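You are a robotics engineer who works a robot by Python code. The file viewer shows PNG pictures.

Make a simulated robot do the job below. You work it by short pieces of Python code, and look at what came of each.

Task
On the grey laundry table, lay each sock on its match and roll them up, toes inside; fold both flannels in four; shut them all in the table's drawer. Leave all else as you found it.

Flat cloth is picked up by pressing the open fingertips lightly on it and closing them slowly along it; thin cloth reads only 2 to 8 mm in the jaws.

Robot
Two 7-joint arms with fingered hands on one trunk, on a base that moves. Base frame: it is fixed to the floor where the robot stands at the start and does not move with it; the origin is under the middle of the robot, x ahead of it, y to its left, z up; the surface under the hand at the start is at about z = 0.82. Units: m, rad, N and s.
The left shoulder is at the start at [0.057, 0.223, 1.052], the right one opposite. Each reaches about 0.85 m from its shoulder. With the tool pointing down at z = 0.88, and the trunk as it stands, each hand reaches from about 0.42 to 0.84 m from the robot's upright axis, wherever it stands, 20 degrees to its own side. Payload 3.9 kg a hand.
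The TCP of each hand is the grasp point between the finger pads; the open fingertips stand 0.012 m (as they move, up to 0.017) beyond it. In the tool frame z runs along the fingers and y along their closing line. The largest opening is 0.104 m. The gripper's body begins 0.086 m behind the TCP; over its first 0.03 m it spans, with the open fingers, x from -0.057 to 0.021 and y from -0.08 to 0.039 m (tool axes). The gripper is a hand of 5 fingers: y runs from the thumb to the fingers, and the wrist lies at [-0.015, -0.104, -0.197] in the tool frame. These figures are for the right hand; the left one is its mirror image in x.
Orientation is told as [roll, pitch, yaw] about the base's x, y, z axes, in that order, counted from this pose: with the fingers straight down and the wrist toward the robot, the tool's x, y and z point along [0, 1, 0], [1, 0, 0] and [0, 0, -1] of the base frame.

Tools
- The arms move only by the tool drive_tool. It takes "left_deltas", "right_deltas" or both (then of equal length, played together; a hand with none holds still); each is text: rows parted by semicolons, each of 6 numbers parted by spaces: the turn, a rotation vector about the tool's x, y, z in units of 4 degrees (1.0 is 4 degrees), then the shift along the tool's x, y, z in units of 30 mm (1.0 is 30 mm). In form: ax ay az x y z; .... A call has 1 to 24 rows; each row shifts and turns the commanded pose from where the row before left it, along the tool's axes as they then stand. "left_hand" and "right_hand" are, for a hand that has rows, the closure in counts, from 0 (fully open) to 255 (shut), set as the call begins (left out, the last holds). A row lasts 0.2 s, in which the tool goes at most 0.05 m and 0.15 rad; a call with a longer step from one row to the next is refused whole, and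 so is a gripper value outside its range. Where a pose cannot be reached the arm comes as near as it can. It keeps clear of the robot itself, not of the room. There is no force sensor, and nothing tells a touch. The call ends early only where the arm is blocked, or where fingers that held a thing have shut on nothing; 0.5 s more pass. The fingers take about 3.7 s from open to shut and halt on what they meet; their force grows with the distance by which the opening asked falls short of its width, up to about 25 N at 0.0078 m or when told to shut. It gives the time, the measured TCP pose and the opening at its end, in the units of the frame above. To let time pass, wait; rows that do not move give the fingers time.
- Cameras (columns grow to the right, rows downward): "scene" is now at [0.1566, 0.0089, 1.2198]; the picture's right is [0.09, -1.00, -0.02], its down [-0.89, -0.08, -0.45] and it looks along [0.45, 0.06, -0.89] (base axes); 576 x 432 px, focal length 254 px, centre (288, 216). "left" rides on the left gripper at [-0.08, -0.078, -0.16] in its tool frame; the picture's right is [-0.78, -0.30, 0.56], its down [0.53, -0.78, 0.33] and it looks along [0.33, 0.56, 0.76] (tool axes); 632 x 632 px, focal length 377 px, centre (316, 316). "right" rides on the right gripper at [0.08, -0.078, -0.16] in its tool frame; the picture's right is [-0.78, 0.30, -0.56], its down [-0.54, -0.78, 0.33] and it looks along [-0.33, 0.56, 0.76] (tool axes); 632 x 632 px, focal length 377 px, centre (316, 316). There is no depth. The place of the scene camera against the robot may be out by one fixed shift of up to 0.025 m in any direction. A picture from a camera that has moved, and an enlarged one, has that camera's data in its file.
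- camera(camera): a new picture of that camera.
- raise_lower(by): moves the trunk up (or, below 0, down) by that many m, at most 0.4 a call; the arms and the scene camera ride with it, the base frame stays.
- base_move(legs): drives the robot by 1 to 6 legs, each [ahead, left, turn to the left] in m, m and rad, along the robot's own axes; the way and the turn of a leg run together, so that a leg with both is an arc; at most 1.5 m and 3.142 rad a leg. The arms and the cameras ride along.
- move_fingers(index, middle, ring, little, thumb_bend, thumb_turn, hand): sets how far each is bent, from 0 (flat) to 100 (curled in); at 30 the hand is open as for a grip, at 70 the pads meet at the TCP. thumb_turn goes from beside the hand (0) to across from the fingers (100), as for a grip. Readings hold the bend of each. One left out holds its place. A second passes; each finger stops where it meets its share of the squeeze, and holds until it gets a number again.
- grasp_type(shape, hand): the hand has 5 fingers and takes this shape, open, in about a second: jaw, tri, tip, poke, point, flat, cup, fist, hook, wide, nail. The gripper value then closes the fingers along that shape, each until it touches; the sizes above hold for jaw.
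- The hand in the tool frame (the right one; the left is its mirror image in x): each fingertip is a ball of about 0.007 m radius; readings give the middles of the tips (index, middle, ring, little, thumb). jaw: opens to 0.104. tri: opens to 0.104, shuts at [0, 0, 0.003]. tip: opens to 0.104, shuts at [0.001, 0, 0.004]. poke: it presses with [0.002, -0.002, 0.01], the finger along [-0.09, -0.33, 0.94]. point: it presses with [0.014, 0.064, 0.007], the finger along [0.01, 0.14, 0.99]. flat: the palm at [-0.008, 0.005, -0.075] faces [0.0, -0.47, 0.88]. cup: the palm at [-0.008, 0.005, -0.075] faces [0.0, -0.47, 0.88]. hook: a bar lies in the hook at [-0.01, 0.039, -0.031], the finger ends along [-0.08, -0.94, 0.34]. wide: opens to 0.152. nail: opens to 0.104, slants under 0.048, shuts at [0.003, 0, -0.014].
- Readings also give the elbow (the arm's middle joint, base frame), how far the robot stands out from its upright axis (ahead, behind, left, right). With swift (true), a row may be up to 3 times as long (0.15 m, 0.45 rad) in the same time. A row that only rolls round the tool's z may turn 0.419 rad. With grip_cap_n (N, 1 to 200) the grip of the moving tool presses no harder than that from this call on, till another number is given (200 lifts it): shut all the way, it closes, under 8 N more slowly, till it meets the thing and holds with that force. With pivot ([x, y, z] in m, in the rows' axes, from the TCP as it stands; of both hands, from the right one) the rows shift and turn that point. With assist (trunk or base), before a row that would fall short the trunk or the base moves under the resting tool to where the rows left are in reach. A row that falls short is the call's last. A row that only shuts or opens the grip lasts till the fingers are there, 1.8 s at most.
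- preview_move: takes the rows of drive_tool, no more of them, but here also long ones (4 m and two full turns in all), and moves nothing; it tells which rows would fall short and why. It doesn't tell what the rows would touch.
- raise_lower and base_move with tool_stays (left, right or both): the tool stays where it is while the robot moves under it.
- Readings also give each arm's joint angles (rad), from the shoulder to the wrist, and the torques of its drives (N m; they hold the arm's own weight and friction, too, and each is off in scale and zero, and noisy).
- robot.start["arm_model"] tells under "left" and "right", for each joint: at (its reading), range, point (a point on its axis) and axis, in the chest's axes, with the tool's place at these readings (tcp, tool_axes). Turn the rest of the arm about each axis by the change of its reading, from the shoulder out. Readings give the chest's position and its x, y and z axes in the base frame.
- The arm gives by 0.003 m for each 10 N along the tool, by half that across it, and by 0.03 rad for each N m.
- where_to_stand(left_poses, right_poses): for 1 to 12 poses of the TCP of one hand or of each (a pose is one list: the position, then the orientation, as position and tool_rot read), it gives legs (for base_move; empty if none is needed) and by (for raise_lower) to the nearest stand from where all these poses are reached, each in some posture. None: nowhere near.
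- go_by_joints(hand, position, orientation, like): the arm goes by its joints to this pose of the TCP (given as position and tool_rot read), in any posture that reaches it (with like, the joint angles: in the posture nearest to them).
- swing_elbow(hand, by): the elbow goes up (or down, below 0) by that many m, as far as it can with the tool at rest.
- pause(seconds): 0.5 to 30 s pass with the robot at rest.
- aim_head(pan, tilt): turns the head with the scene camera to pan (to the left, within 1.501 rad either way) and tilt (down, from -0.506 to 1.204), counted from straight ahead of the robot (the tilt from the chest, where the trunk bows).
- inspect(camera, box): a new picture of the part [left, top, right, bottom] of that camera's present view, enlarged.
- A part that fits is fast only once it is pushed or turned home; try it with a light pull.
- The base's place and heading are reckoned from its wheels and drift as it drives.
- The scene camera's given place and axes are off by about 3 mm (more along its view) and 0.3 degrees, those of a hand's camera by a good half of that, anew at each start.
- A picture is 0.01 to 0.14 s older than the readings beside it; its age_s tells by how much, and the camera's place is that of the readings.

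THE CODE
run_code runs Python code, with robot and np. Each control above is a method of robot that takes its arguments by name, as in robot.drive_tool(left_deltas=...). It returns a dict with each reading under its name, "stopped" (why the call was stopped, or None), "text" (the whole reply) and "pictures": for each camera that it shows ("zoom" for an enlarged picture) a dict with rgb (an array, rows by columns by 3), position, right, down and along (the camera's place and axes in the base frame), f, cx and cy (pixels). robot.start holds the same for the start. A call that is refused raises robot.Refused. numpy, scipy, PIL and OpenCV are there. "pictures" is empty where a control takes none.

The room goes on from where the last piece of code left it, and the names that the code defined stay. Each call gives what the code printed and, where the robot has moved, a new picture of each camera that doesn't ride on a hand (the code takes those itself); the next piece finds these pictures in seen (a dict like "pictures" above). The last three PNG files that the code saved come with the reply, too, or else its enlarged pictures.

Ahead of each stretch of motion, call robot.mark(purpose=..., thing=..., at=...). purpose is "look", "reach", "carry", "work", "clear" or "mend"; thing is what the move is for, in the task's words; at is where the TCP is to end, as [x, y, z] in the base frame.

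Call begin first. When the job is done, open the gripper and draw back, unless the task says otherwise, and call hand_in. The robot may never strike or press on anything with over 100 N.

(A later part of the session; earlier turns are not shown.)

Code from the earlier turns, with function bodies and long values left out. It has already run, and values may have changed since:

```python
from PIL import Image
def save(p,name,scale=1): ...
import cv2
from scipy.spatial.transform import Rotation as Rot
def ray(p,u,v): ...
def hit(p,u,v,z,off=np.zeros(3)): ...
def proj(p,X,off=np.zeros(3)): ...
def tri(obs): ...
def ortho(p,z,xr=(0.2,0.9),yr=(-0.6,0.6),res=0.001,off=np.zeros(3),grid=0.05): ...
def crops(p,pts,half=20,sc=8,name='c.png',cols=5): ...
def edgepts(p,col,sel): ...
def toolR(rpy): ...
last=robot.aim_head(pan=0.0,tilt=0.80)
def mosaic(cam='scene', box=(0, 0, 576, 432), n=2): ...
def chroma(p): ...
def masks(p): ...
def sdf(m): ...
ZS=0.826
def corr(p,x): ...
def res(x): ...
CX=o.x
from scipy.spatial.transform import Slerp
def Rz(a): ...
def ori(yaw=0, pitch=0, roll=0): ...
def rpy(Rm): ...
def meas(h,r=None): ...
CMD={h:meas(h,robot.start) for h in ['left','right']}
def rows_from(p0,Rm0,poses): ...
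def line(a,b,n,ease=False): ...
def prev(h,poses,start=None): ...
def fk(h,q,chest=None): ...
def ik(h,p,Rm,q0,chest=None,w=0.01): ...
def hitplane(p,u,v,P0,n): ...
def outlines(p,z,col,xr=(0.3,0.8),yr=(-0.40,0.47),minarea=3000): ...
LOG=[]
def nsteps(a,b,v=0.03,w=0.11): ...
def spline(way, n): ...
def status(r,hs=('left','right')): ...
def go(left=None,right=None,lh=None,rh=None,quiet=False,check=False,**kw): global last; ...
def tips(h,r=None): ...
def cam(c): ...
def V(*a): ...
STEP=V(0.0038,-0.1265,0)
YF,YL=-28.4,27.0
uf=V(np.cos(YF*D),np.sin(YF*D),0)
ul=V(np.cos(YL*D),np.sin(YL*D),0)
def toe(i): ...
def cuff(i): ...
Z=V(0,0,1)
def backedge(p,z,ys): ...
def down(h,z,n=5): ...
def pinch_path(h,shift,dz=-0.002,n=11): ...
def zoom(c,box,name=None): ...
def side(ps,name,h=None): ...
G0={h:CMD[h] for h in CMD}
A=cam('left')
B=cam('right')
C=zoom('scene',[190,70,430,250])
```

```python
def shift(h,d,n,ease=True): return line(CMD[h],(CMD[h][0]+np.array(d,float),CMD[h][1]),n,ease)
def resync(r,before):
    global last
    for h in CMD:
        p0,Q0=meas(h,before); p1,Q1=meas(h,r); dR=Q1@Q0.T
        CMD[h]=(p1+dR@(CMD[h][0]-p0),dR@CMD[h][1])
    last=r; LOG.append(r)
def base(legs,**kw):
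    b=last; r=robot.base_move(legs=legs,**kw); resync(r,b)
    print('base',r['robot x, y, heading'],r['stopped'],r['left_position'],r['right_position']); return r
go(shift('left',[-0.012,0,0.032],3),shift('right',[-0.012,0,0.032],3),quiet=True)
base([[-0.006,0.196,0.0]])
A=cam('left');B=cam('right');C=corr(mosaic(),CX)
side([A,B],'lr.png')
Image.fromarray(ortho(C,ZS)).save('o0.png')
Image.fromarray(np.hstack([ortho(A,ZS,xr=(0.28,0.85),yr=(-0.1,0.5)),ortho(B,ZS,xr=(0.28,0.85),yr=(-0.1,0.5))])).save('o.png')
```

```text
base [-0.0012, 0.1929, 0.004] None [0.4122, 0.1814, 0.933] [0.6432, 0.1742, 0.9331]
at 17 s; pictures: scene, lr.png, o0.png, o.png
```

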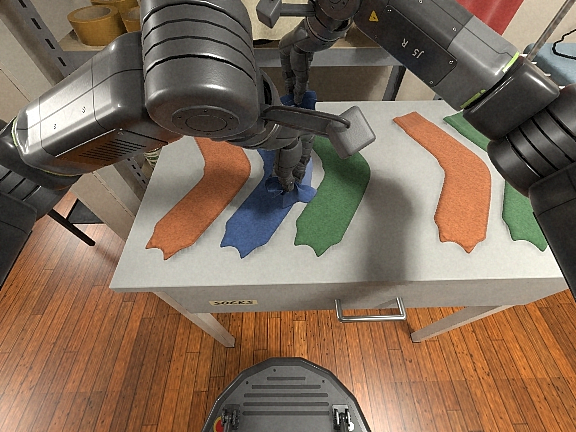

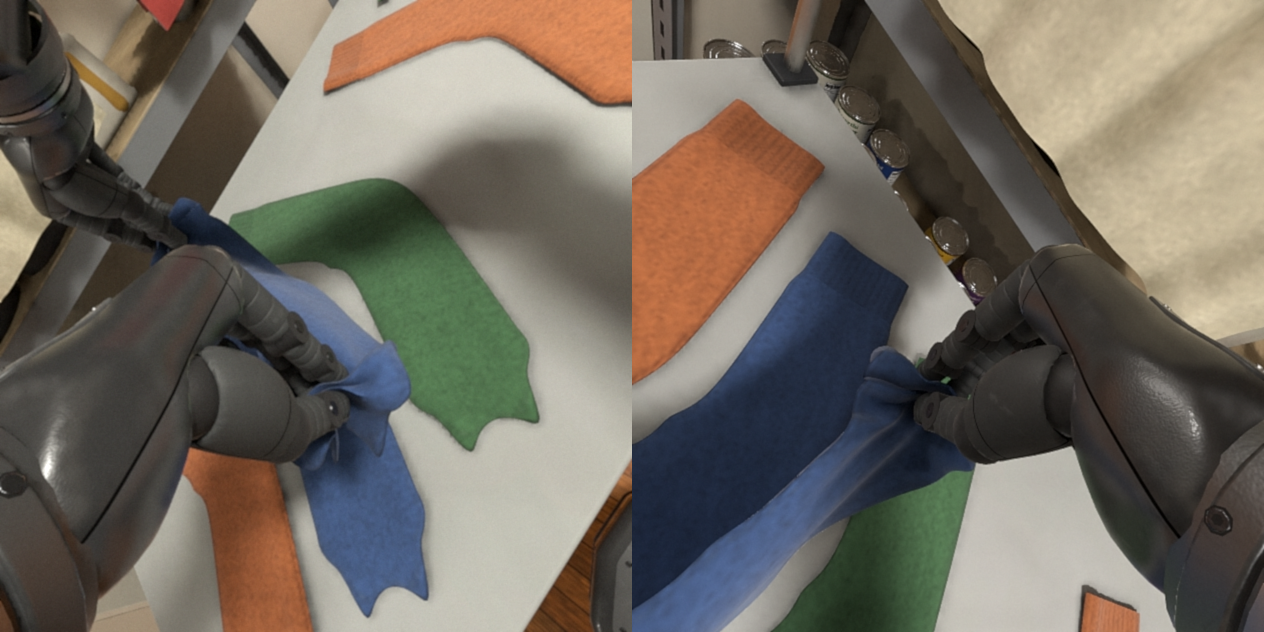

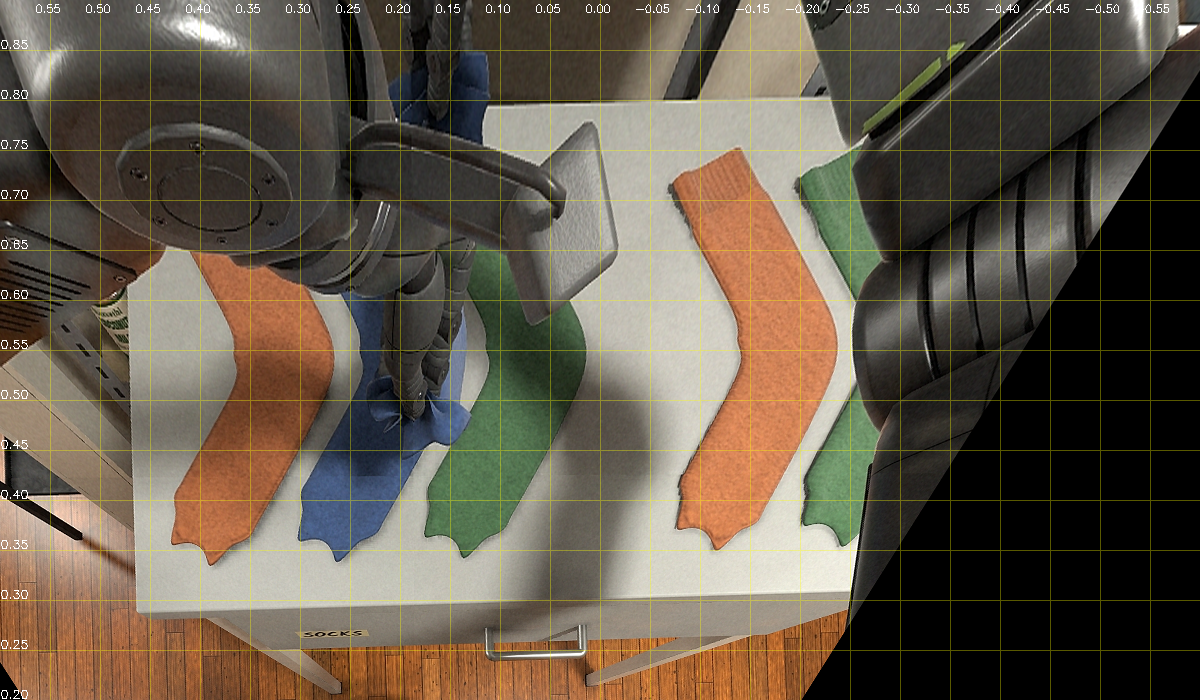

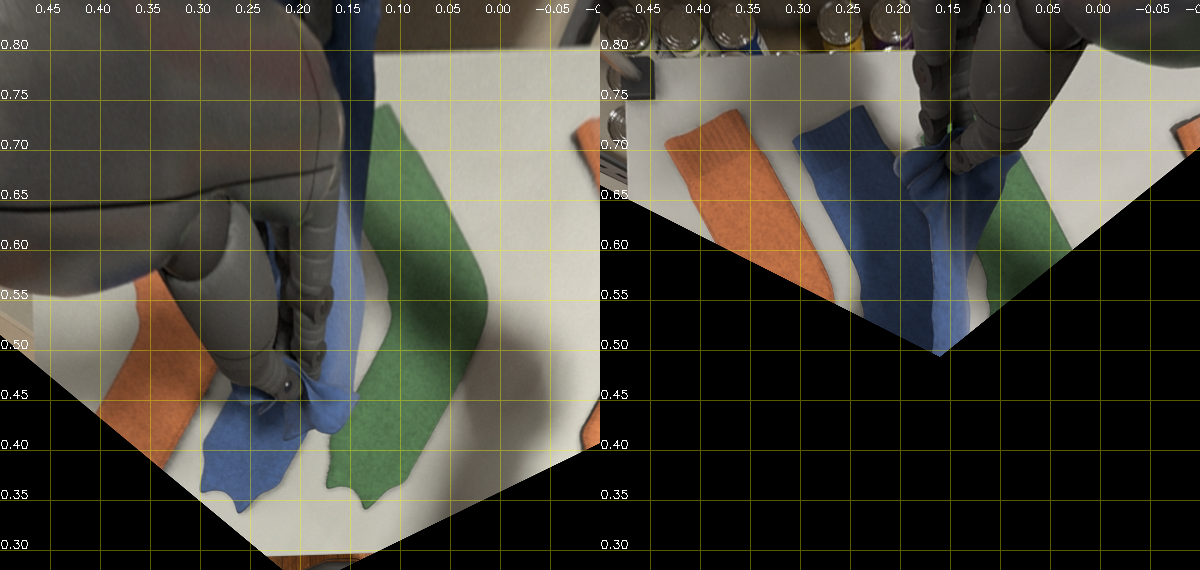

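```python
def arc_down(h,goal,Q,n=11,bulge=0.012):
    p,Rm=CMD[h]; goal=np.array(goal)
    m1=p+(goal-p)*V(0.2,0.12,0.30); m2=p+(goal-p)*V(0.75,0.72,0.62)
    sl=Slerp([0,1],Rot.from_matrix([Rm,Q]))
    return spline([(p,Rm),(m1,sl(0.3).as_matrix()),(m2,sl(0.7).as_matrix()),(goal,Q)],n)
tL=G0['left'][0]-2*STEP; tR=G0['right'][0]-2*STEP; tL[2]=0.8335; tR[2]=0.8335
robot.mark(purpose='carry',thing='right blue sock',at=list(tL))
go(arc_down('left',tL,ori(YF,-1.0)),arc_down('right',tR,ori(YL)),check=True)
def look(xr=(0.28,0.85),yr=(-0.1,0.5),z=None):
    global A,B,C
    A=cam('left');B=cam('right');C=corr(mosaic(),CX); z=z or ZS
    side([A,B],'lr.png')
    Image.fromarray(np.hstack([ortho(p,z,xr=xr,yr=yr) for p in (A,C,B)])).save('o.png')
look(yr=(0.0,0.45))
```

```text
left pos [0.4207 0.241  0.8357] err mm [-1.1 -0.4  2.2] rot err deg 0.46 rpy [  0.4  -0.8 -28.3] w 0.0 bend [69.0, 71.0, 72.0, 48.0, 69.0, 100.0] q [1.283, 0.618, -1.161, 2.278, 0.799, -1.548, 0.96] tq [12.76, 0.98, 4.72, 0.34, -0.46, 0.29, -0.01]
right pos [0.6516 0.2335 0.8372] err mm [-2.1 -0.6  3.7] rot err deg 0.4 rpy [ 0.   0.1 27.4] w 0.0 bend [68.0, 71.0, 72.0, 50.0, 68.0, 100.0] q [1.525, 0.145, -1.248, 1.152, -2.185, 1.169, -2.637] tq [21.88, -0.61, 3.28, 1.29, -0.09, -0.59, 0.13]
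at 20 s; pictures: scene, lr.png, o.png
```

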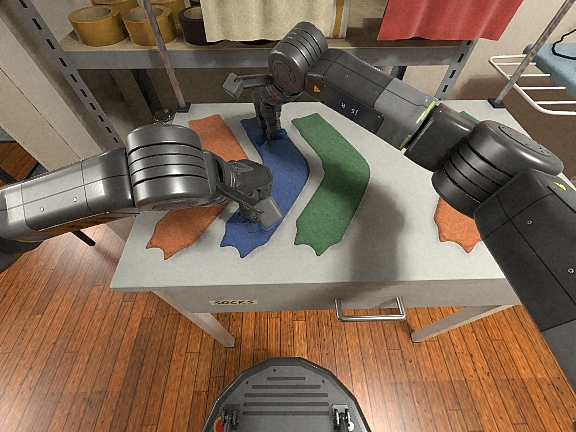

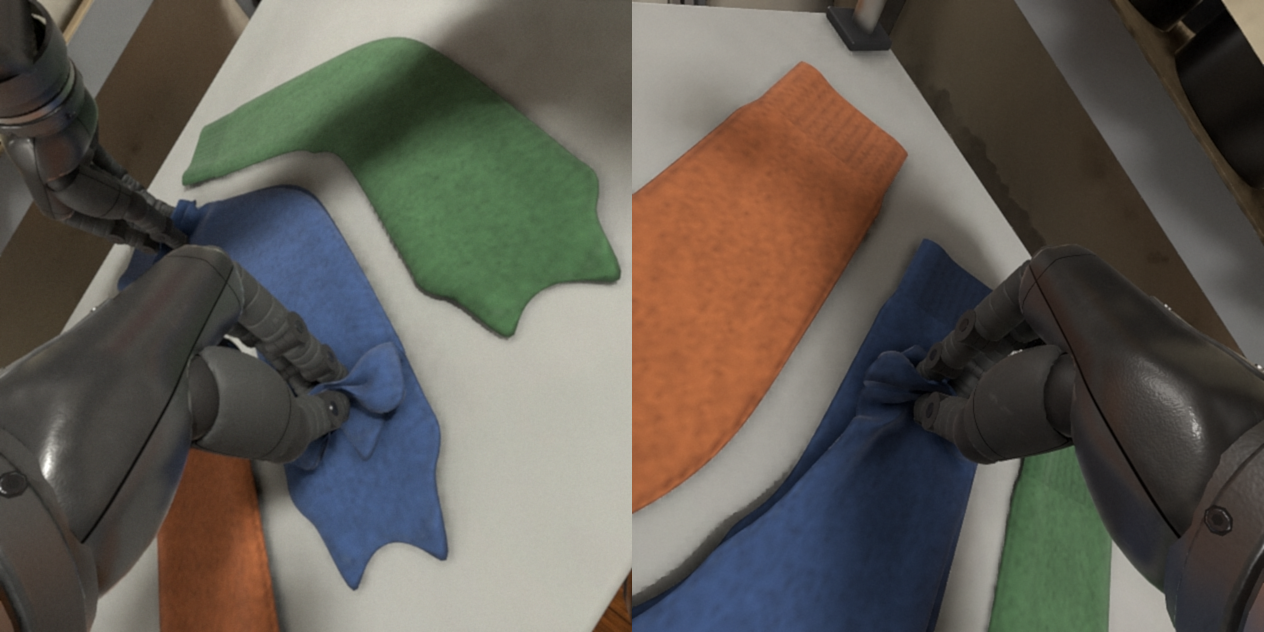

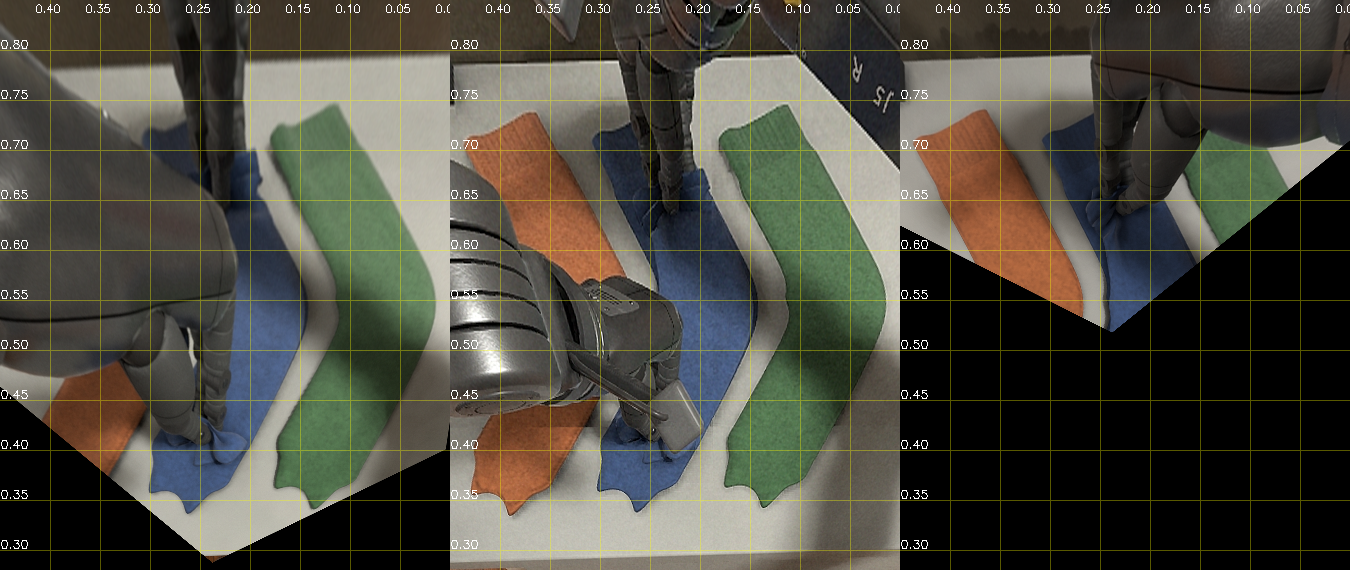

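```python
robot.mark(purpose='clear',thing='right blue sock',at=list(CMD['left'][0]-uf*0.026))
go(pinch_path('left',-uf*0.026,dz=0.0003),pinch_path('right',ul*0.026,dz=0.0015),108,108)
look(yr=(0.0,0.45))
```

```text
left pos [0.3988 0.2531 0.8346] err mm [-0.1 -0.7  0.8] rot err deg 0.59 rpy [  0.5  -0.8 -28.2] w 0.0352 bend [57.0, 53.0, 60.0, 60.0, 58.0, 100.0] q [1.26, 0.661, -1.155, 2.368, 0.794, -1.576, 0.995] tq [12.5, 0.13, 4.72, 0.77, -0.27, 0.46, 0.1]
right pos [0.6746 0.2455 0.8366] err mm [-2.3 -0.4  1.6] rot err deg 0.3 rpy [ 0.   0.1 27.3] w 0.0396 bend [55.0, 51.0, 58.0, 57.0, 55.0, 100.0] q [1.55, 0.059, -1.244, 0.974, -2.157, 1.122, -2.719] tq [25.65, 0.11, 4.04, 1.8, -0.27, -0.6, 0.14]
at 24 s; pictures: scene, lr.png, o.png
```

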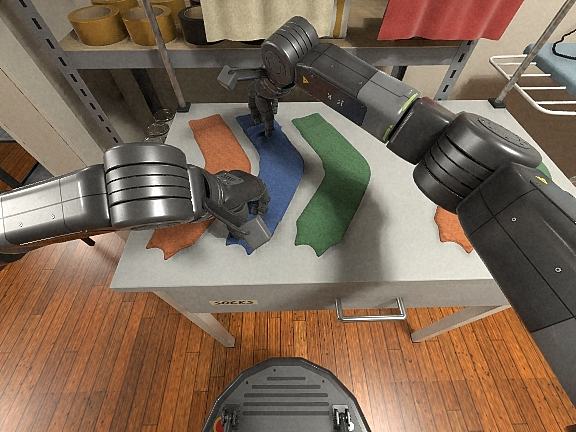

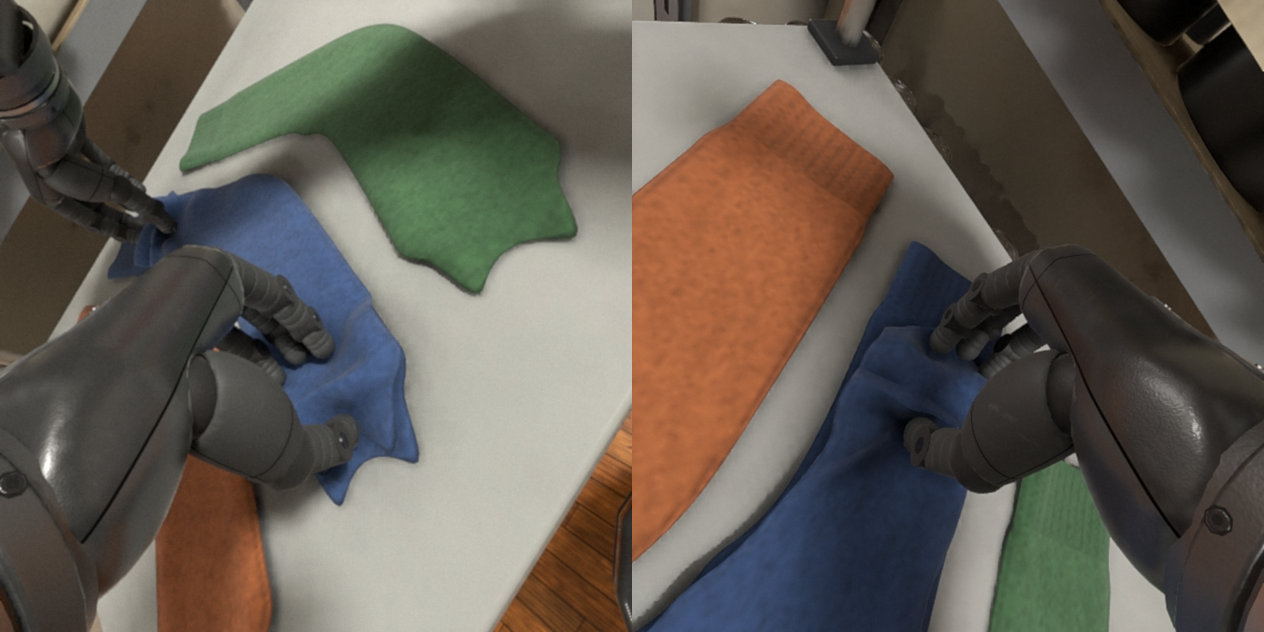

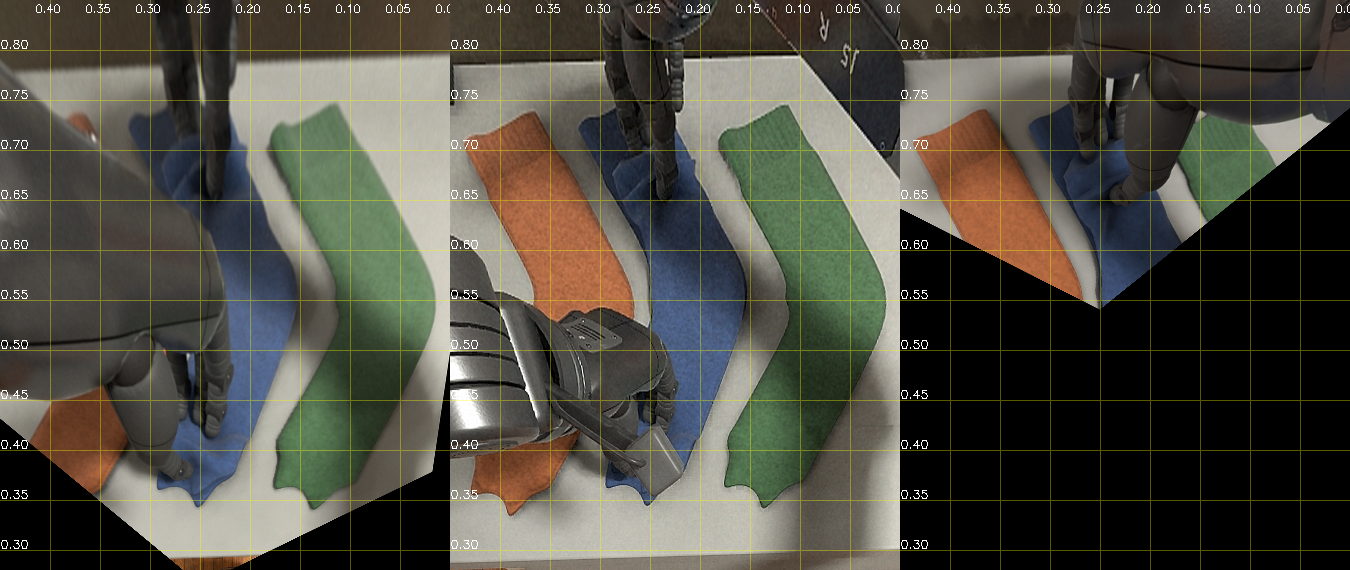

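```python
robot.mark(purpose='clear',thing='right blue sock',at=list(CMD['left'][0]+Z*0.04))
go(shift('left',Z*0.04,5),shift('right',Z*0.04,5))
look(yr=(0.0,0.45))
side([zoom('left',[250,330,490,570]),zoom('right',[170,200,410,440])],'z.png')
```

```text
left pos [0.398  0.2527 0.8744] err mm [-0.9 -1.1  0.6] rot err deg 0.44 rpy [  0.3  -0.7 -28.3] w 0.0592 bend [47.0, 47.0, 47.0, 47.0, 47.0, 100.0] q [1.358, 0.639, -1.096, 2.368, 0.925, -1.639, 1.011] tq [13.5, -0.19, 5.28, -0.43, -0.8, 0.57, 0.03]
right pos [0.675  0.2458 0.876 ] err mm [-1.9 -0.1  1. ] rot err deg 0.45 rpy [ 0.   0.2 27.4] w 0.0604 bend [47.0, 47.0, 47.0, 47.0, 47.0, 100.0] q [1.614, 0.054, -1.225, 0.967, -2.115, 1.178, -2.731] tq [27.34, 0.18, 3.85, 2.02, -0.24, -0.57, 0.15]
at 26 s; pictures: scene, lr.png, o.png, z.png
```

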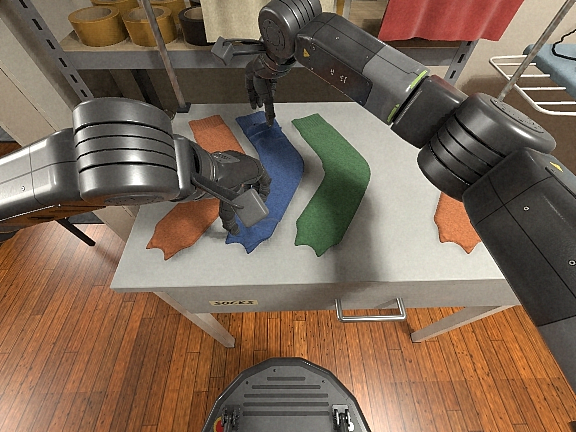

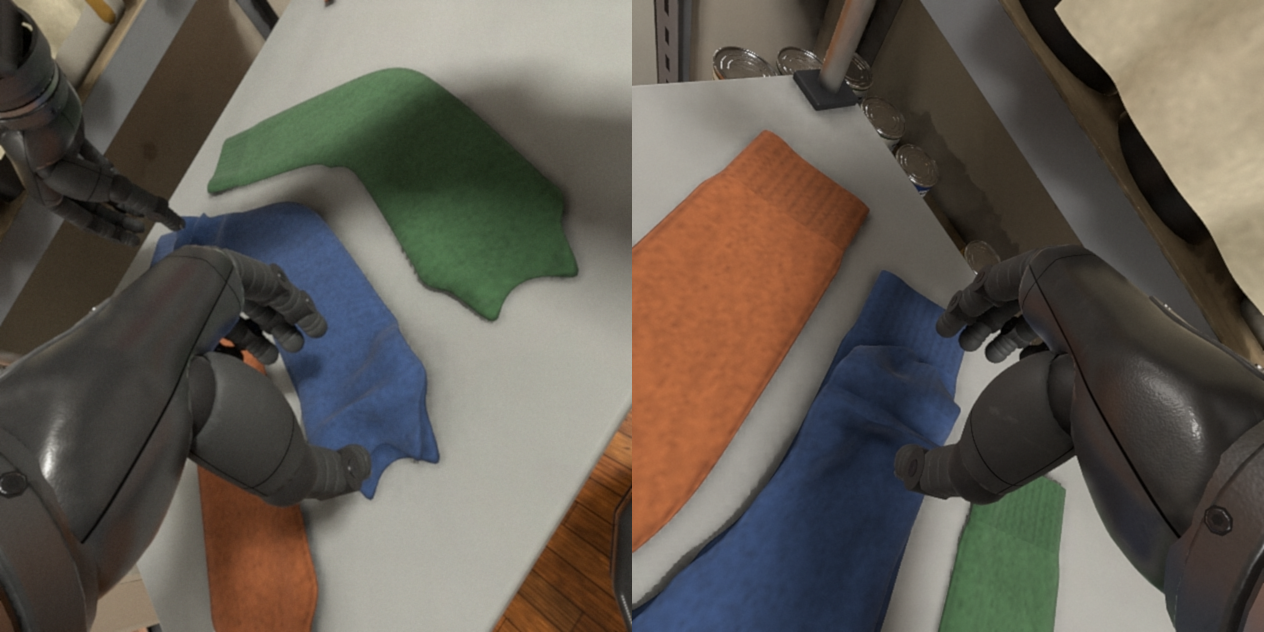

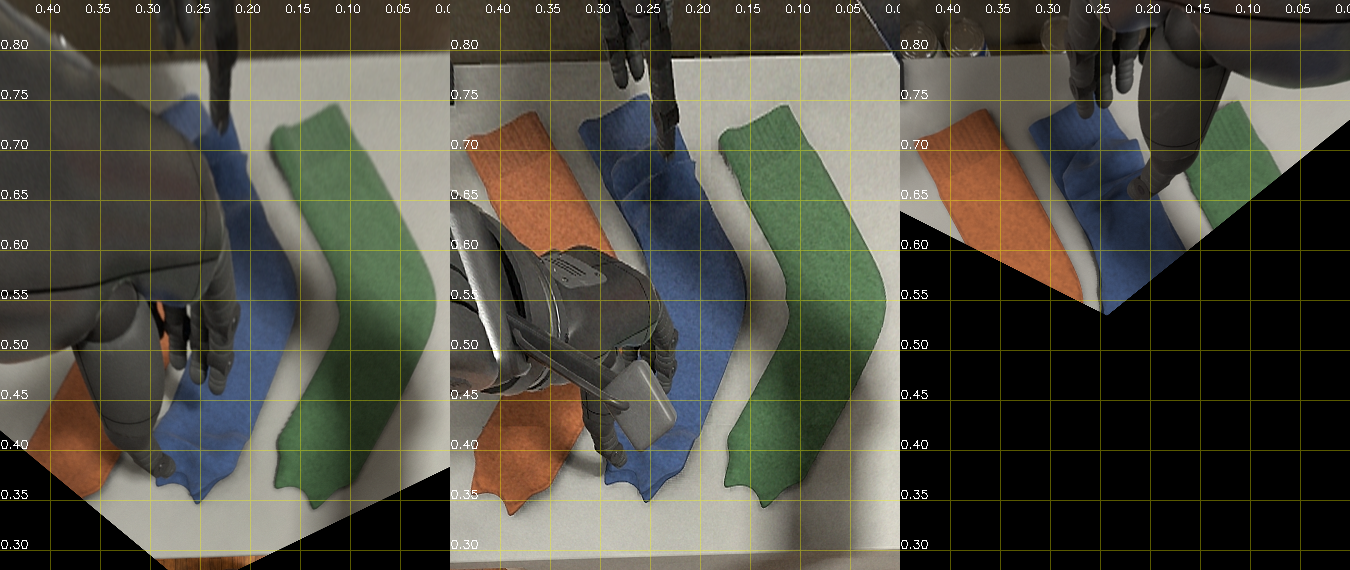

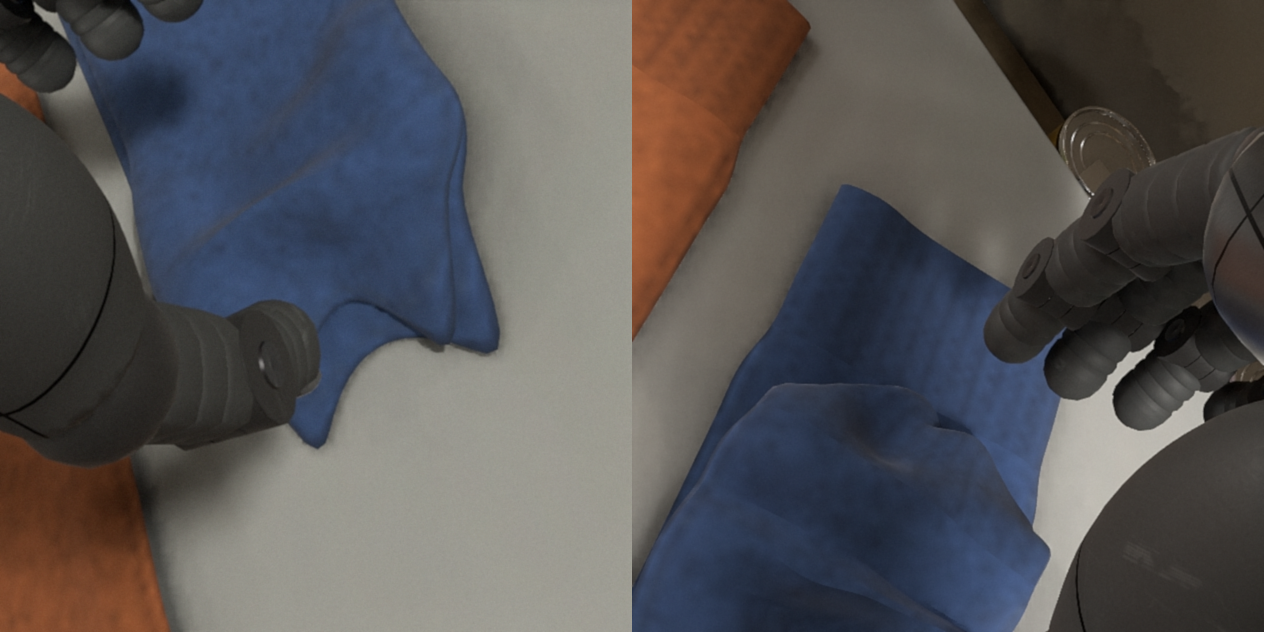

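```python
a=zoom('left',[135,170,245,280]); b=zoom('right',[185,320,345,480]); c=zoom('scene',[220,100,316,172])
side([a,b],'z.png'); save(c,'z2.png',2)
```

```text
at 26 s; pictures: z.png, z2.png
```

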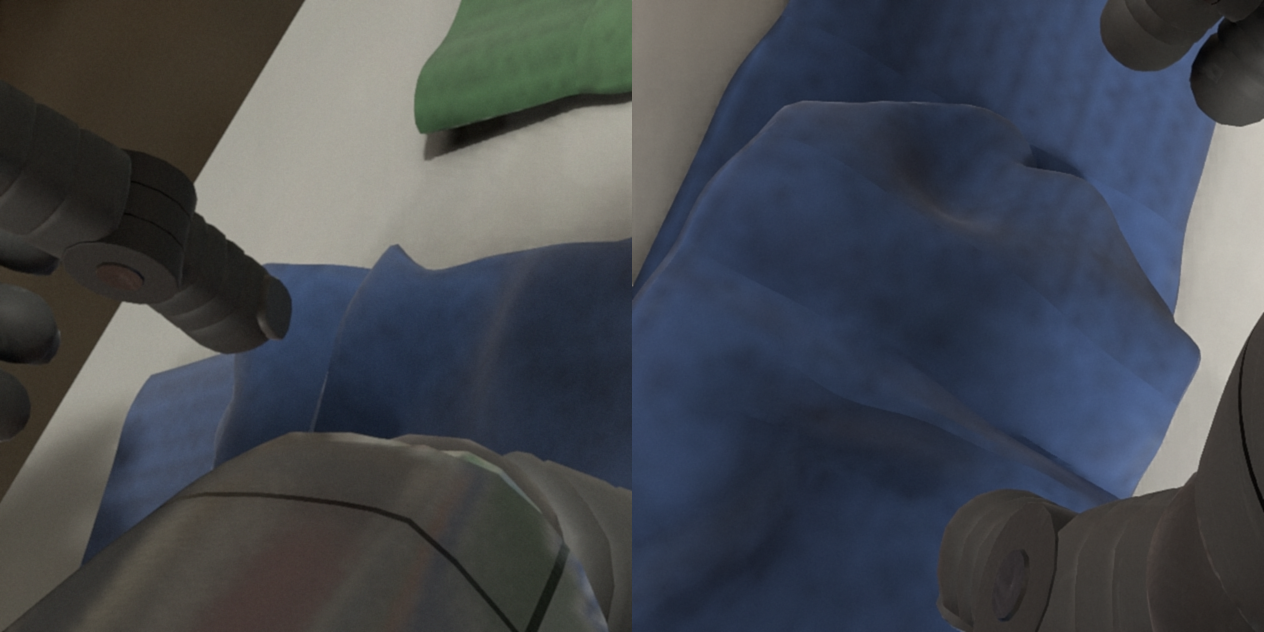

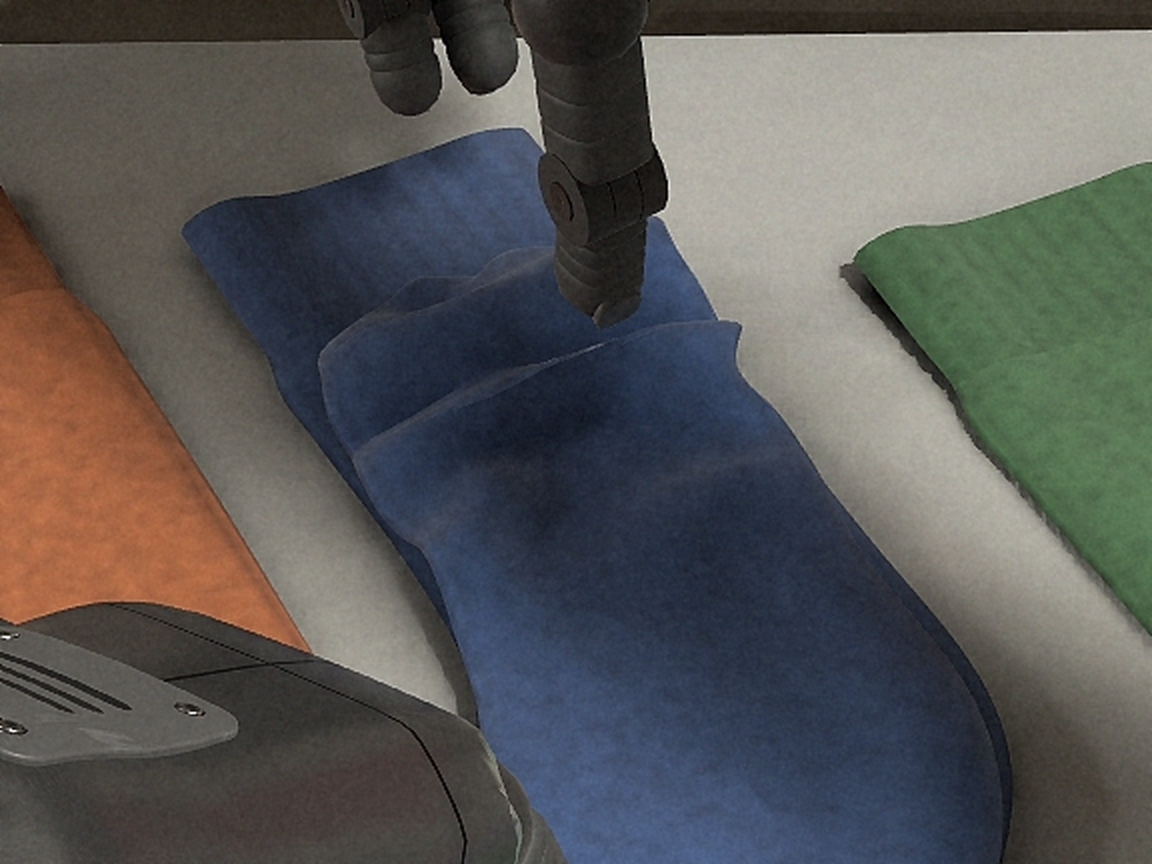

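```python
print(tri([ray(a,397,245),ray(c,370,162),ray(b,568,360)]))
print(tri([ray(c,370,162),ray(b,568,360)]),tri([ray(c,370,162),ray(b,498,495)]))
print(tri([ray(c,160,177),ray(b,158,103)]))
print(tri([ray(c,177,228),ray(b,45,258)]))
print(tri([ray(c,210,140),ray(b,330,103)]),tri([ray(c,260,125),ray(b,445,178)]))
for z in [0.826,0.832,0.838]:
    Image.fromarray(np.hstack([ortho(p,z,xr=(0.62,0.78),yr=(0.18,0.34),res=0.0004,grid=0.02) for p in (a,c,b)])).save(f'o{z}.png')
```

```text
(array([0.72213136, 0.20479628, 0.80763767]), [np.float64(0.005417397909117823), np.float64(0.004755648088427563), np.float64(0.0024119481195920235)])
(array([0.72802808, 0.20529728, 0.79867845]), [np.float64(0.0012887670864219442), np.float64(0.001288767086421945)]) (array([0.68437308, 0.20562409, 0.82869174]), [np.float64(0.0010590079158481617), np.float64(0.0010590079158481465)])
(array([0.67176454, 0.28787561, 0.8314026 ]), [np.float64(0.00017244866937089962), np.float64(0.00017244866937098346)])
(array([0.64607749, 0.27872761, 0.82724353]), [np.float64(0.000739292669313085), np.float64(0.0007392926693129692)])
(array([0.69886149, 0.27165149, 0.82861687]), [np.float64(0.0011503445224214062), np.float64(0.0011503445224215541)]) (array([0.70866148, 0.2509963 , 0.82916422]), [np.float64(0.0003820011553307022), np.float64(0.0003820011553305609)])
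at 26 s; pictures: o0.826.png, o0.832.png, o0.838.png
```

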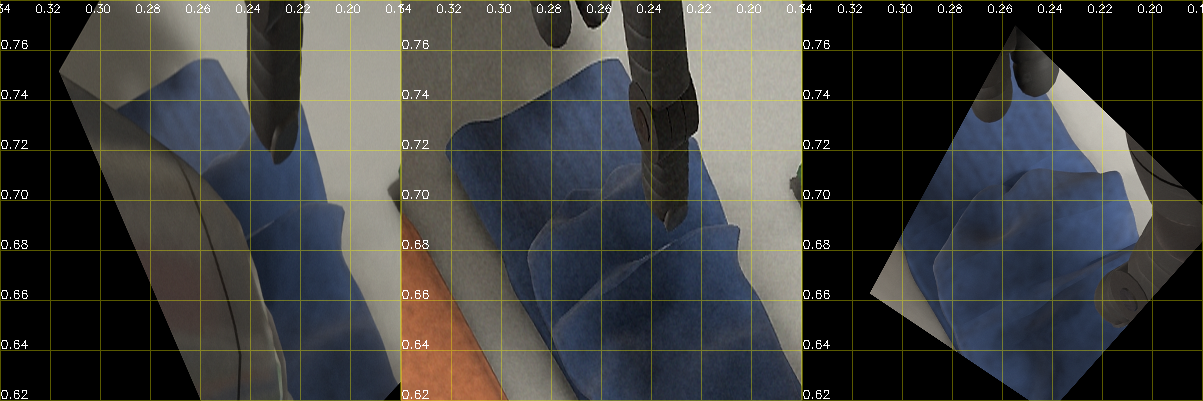

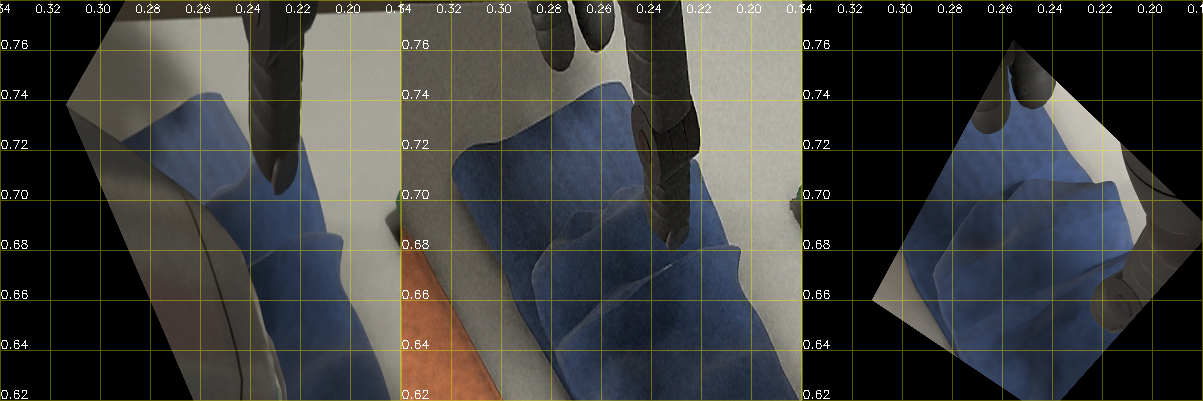

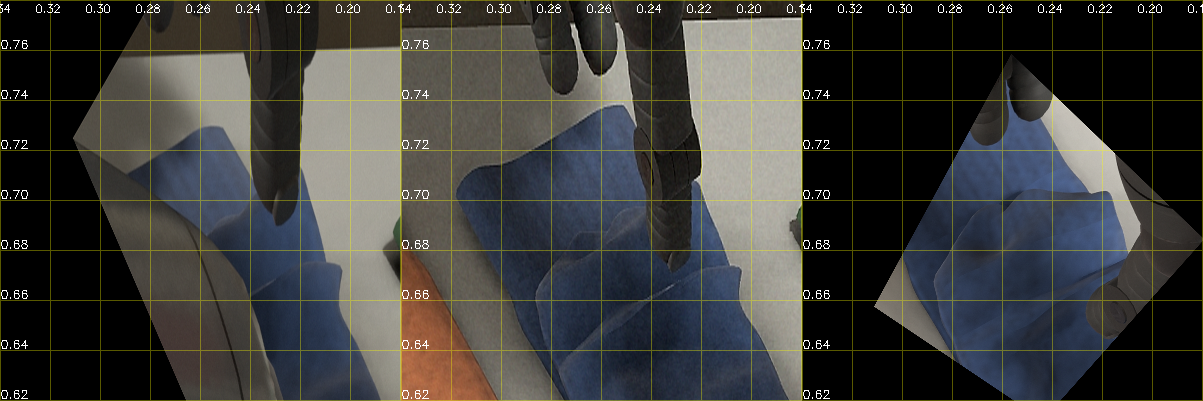

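```python
g=V(0.692,0.2525,0.8355)
robot.mark(purpose='mend',thing='cuff of the top blue sock',at=list(g))
go(right=spline([CMD['right'],(g+Z*0.016,ori(YL)),(g,ori(YL))],7),rh=178)
go(right=[CMD['right']]*6,rh=255)
go(right=spline([CMD['right'],(g+Z*0.013+ul*0.008,ori(YL)),(g+Z*0.018+ul*0.028,ori(YL))],6))
a=zoom('left',[120,150,270,300]); b=zoom('right',[160,260,400,500]); c=zoom('scene',[220,90,328,171])
side([a,b],'z.png'); save(c,'z2.png',2)
```

```text
right pos [0.6901 0.252  0.8371] err mm [-1.9 -0.5  1.6] rot err deg 0.45 rpy [ 0.   0.2 27.4] w 0.0316 bend [58.0, 58.0, 58.0, 58.0, 58.0, 100.0] q [1.562, -0.009, -1.216, 0.833, -2.147, 1.094, -2.798] tq [26.43, -0.2, 3.11, 2.1, -0.06, -0.6, 0.11]
right pos [0.6902 0.2517 0.8381] err mm [-1.8 -0.8  2.6] rot err deg 0.36 rpy [ 0.   0.2 27.3] w 0.0 bend [66.0, 69.0, 72.0, 72.0, 70.0, 100.0] q [1.564, -0.009, -1.216, 0.831, -2.147, 1.096, -2.798] tq [24.32, -0.48, 2.79, 2.34, -0.05, -0.45, 0.12]
right pos [0.7151 0.2647 0.8544] err mm [-1.8 -0.5  0.9] rot err deg 0.3 rpy [ 0.   0.1 27.3] w 0.0 bend [66.0, 69.0, 72.0, 72.0, 70.0, 100.0] q [1.682, -0.147, -1.34, 0.511, -1.927, 1.004, -2.943] tq [26.9, 0.51, 2.54, 1.52, -0.11, -0.61, 0.15]
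at 33 s; pictures: scene, z.png, z2.png
```

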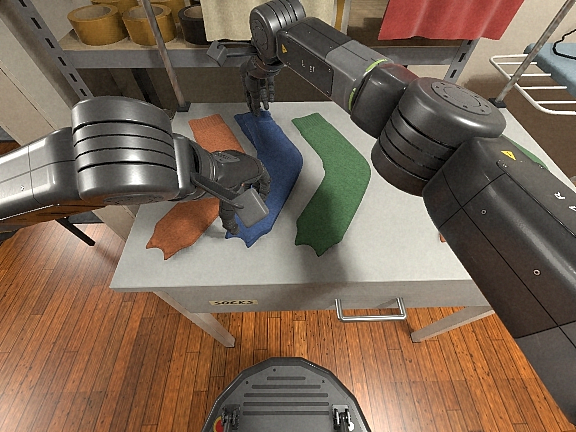

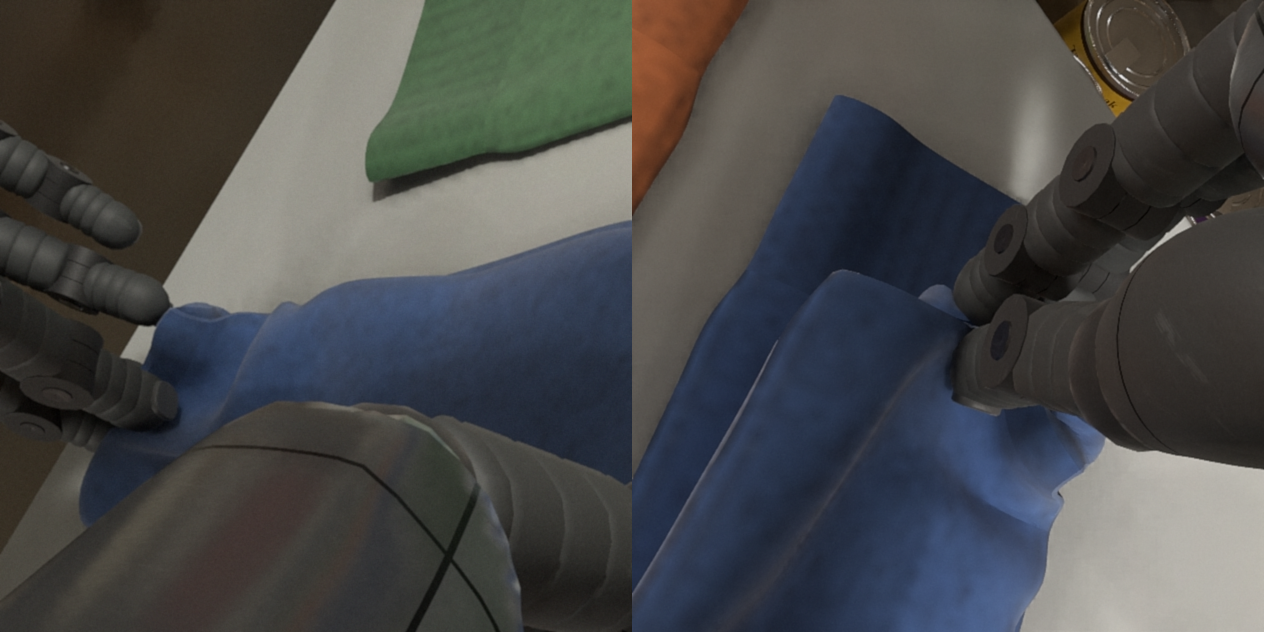

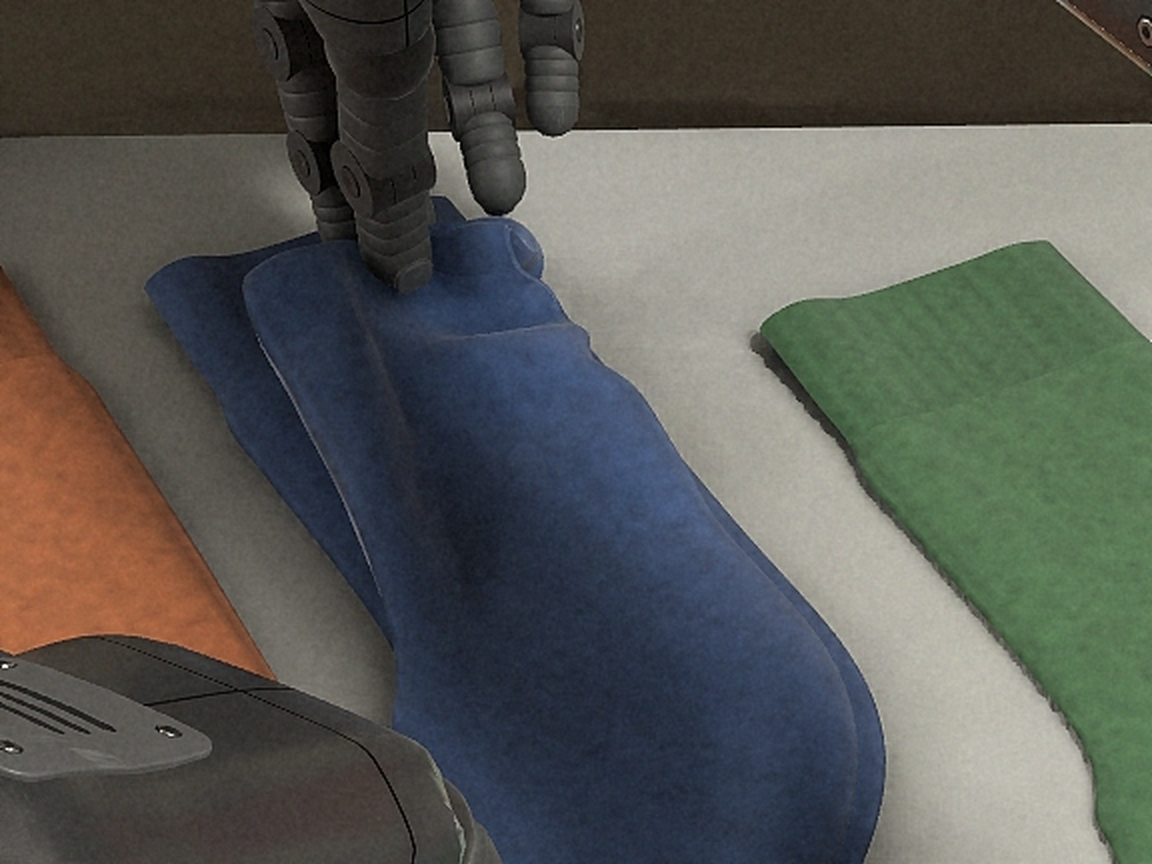

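```python
print('lower L',tri([ray(c,73,145),ray(b,205,97)]),'lower R',hit(c,222,98,0.824))
print('top L',tri([ray(c,124,137),ray(b,203,272)]),'top R',tri([ray(c,268,125),ray(b,470,445)]))
look(yr=(0.0,0.45))
```

```text
lower L (array([0.73002373, 0.3273286 , 0.8225563 ]), [np.float64(0.00045224325504906803), np.float64(0.00045224325504886106)]) lower R [0.76634574 0.25908241 0.824     ]
top L (array([0.69049235, 0.29534485, 0.85335117]), [np.float64(0.00048052326739055393), np.float64(0.0004805232673905952)]) top R (array([0.72612783, 0.23290534, 0.83736969]), [np.float64(0.001528634293948548), np.float64(0.001528634293948496)])
at 33 s; pictures: lr.png, o.png
```

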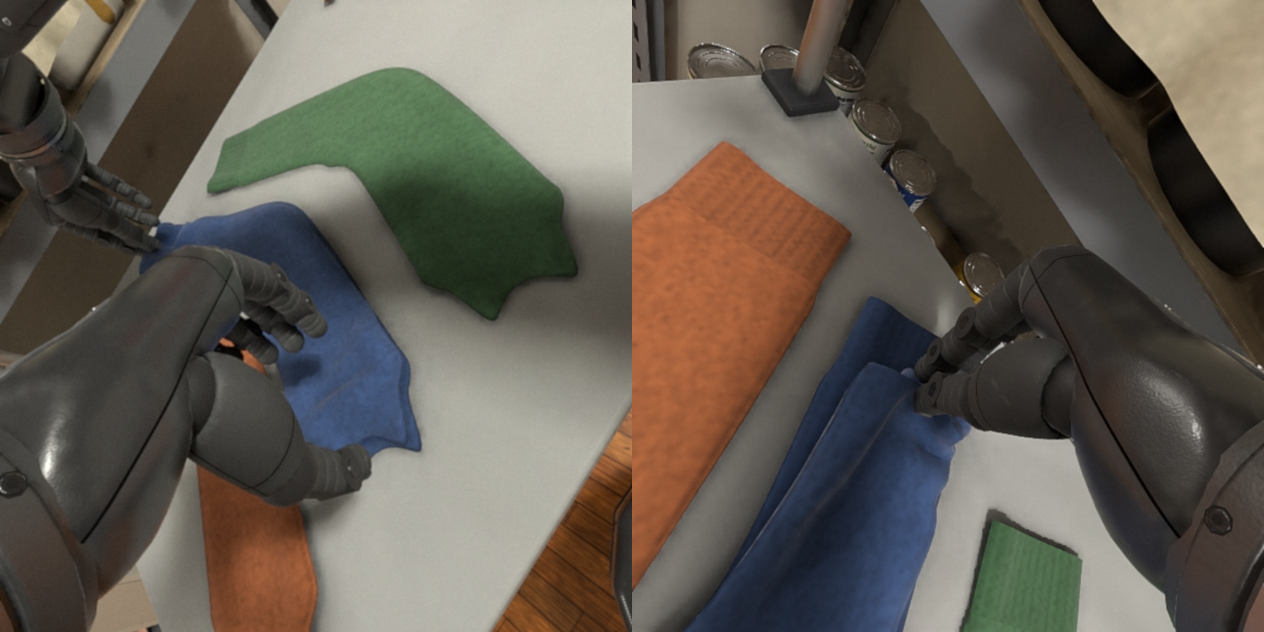

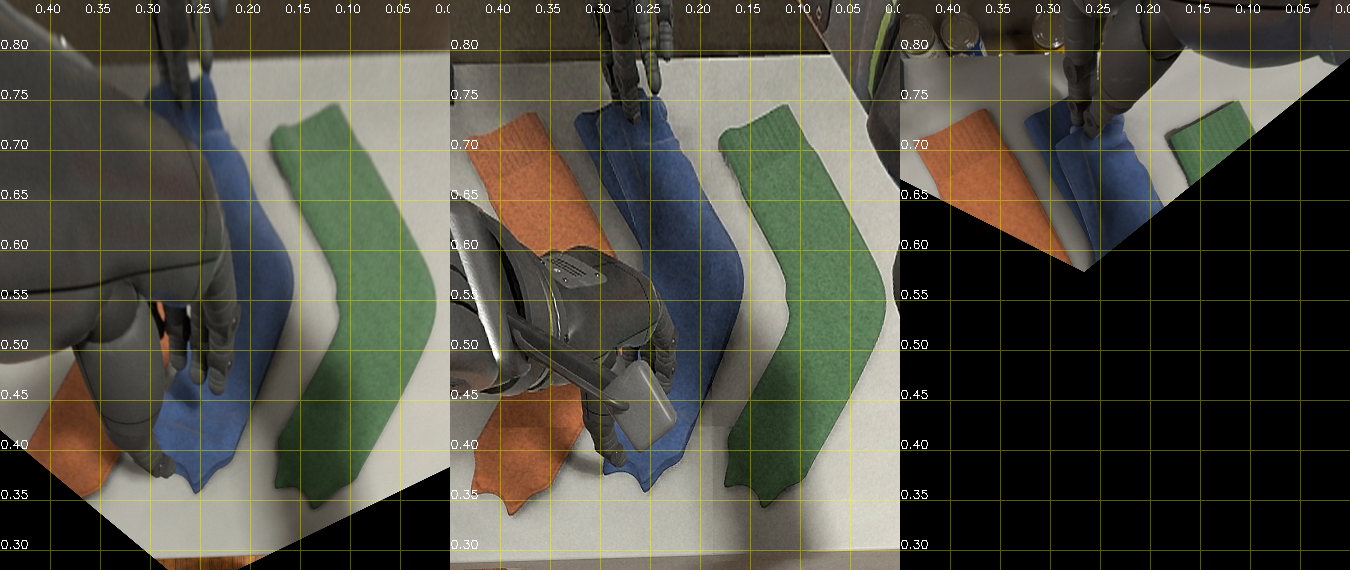

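```python
g2=CMD['right'][0]+V(-0.004,0.010,0.003)
P=line(CMD['right'],(g2,ori(YL,-36)),8,True)
print(prev('right',P,CMD['right']))
go(right=P,check=True)
a=zoom('left',[100,150,270,320]); b=zoom('right',[160,260,400,500]); c=zoom('scene',[220,90,328,171])
side([a,b],'z.png'); save(c,'z2.png',2)
```

```text
every row is in reach
right fingertips at the last pose, as now bent (base frame): [[0.714, 0.284, 0.858], [0.72, 0.273, 0.856], [0.724, 0.251, 0.857], [0.726, 0.234, 0.869], [0.708, 0.274, 0.85]]
right pos [0.7109 0.2733 0.86  ] err mm [-2.  -1.9  3.5] rot err deg 1.1 rpy [  0.2 -35.2  27.6] w 0.0 bend [66.0, 69.0, 72.0, 72.0, 70.0, 100.0] q [1.414, 0.206, -1.34, 1.257, -2.864, 0.628, -2.128] tq [24.86, -1.23, 5.04, 2.11, -0.46, -0.55, 0.13]
at 35 s; pictures: scene, z.png, z2.png
```

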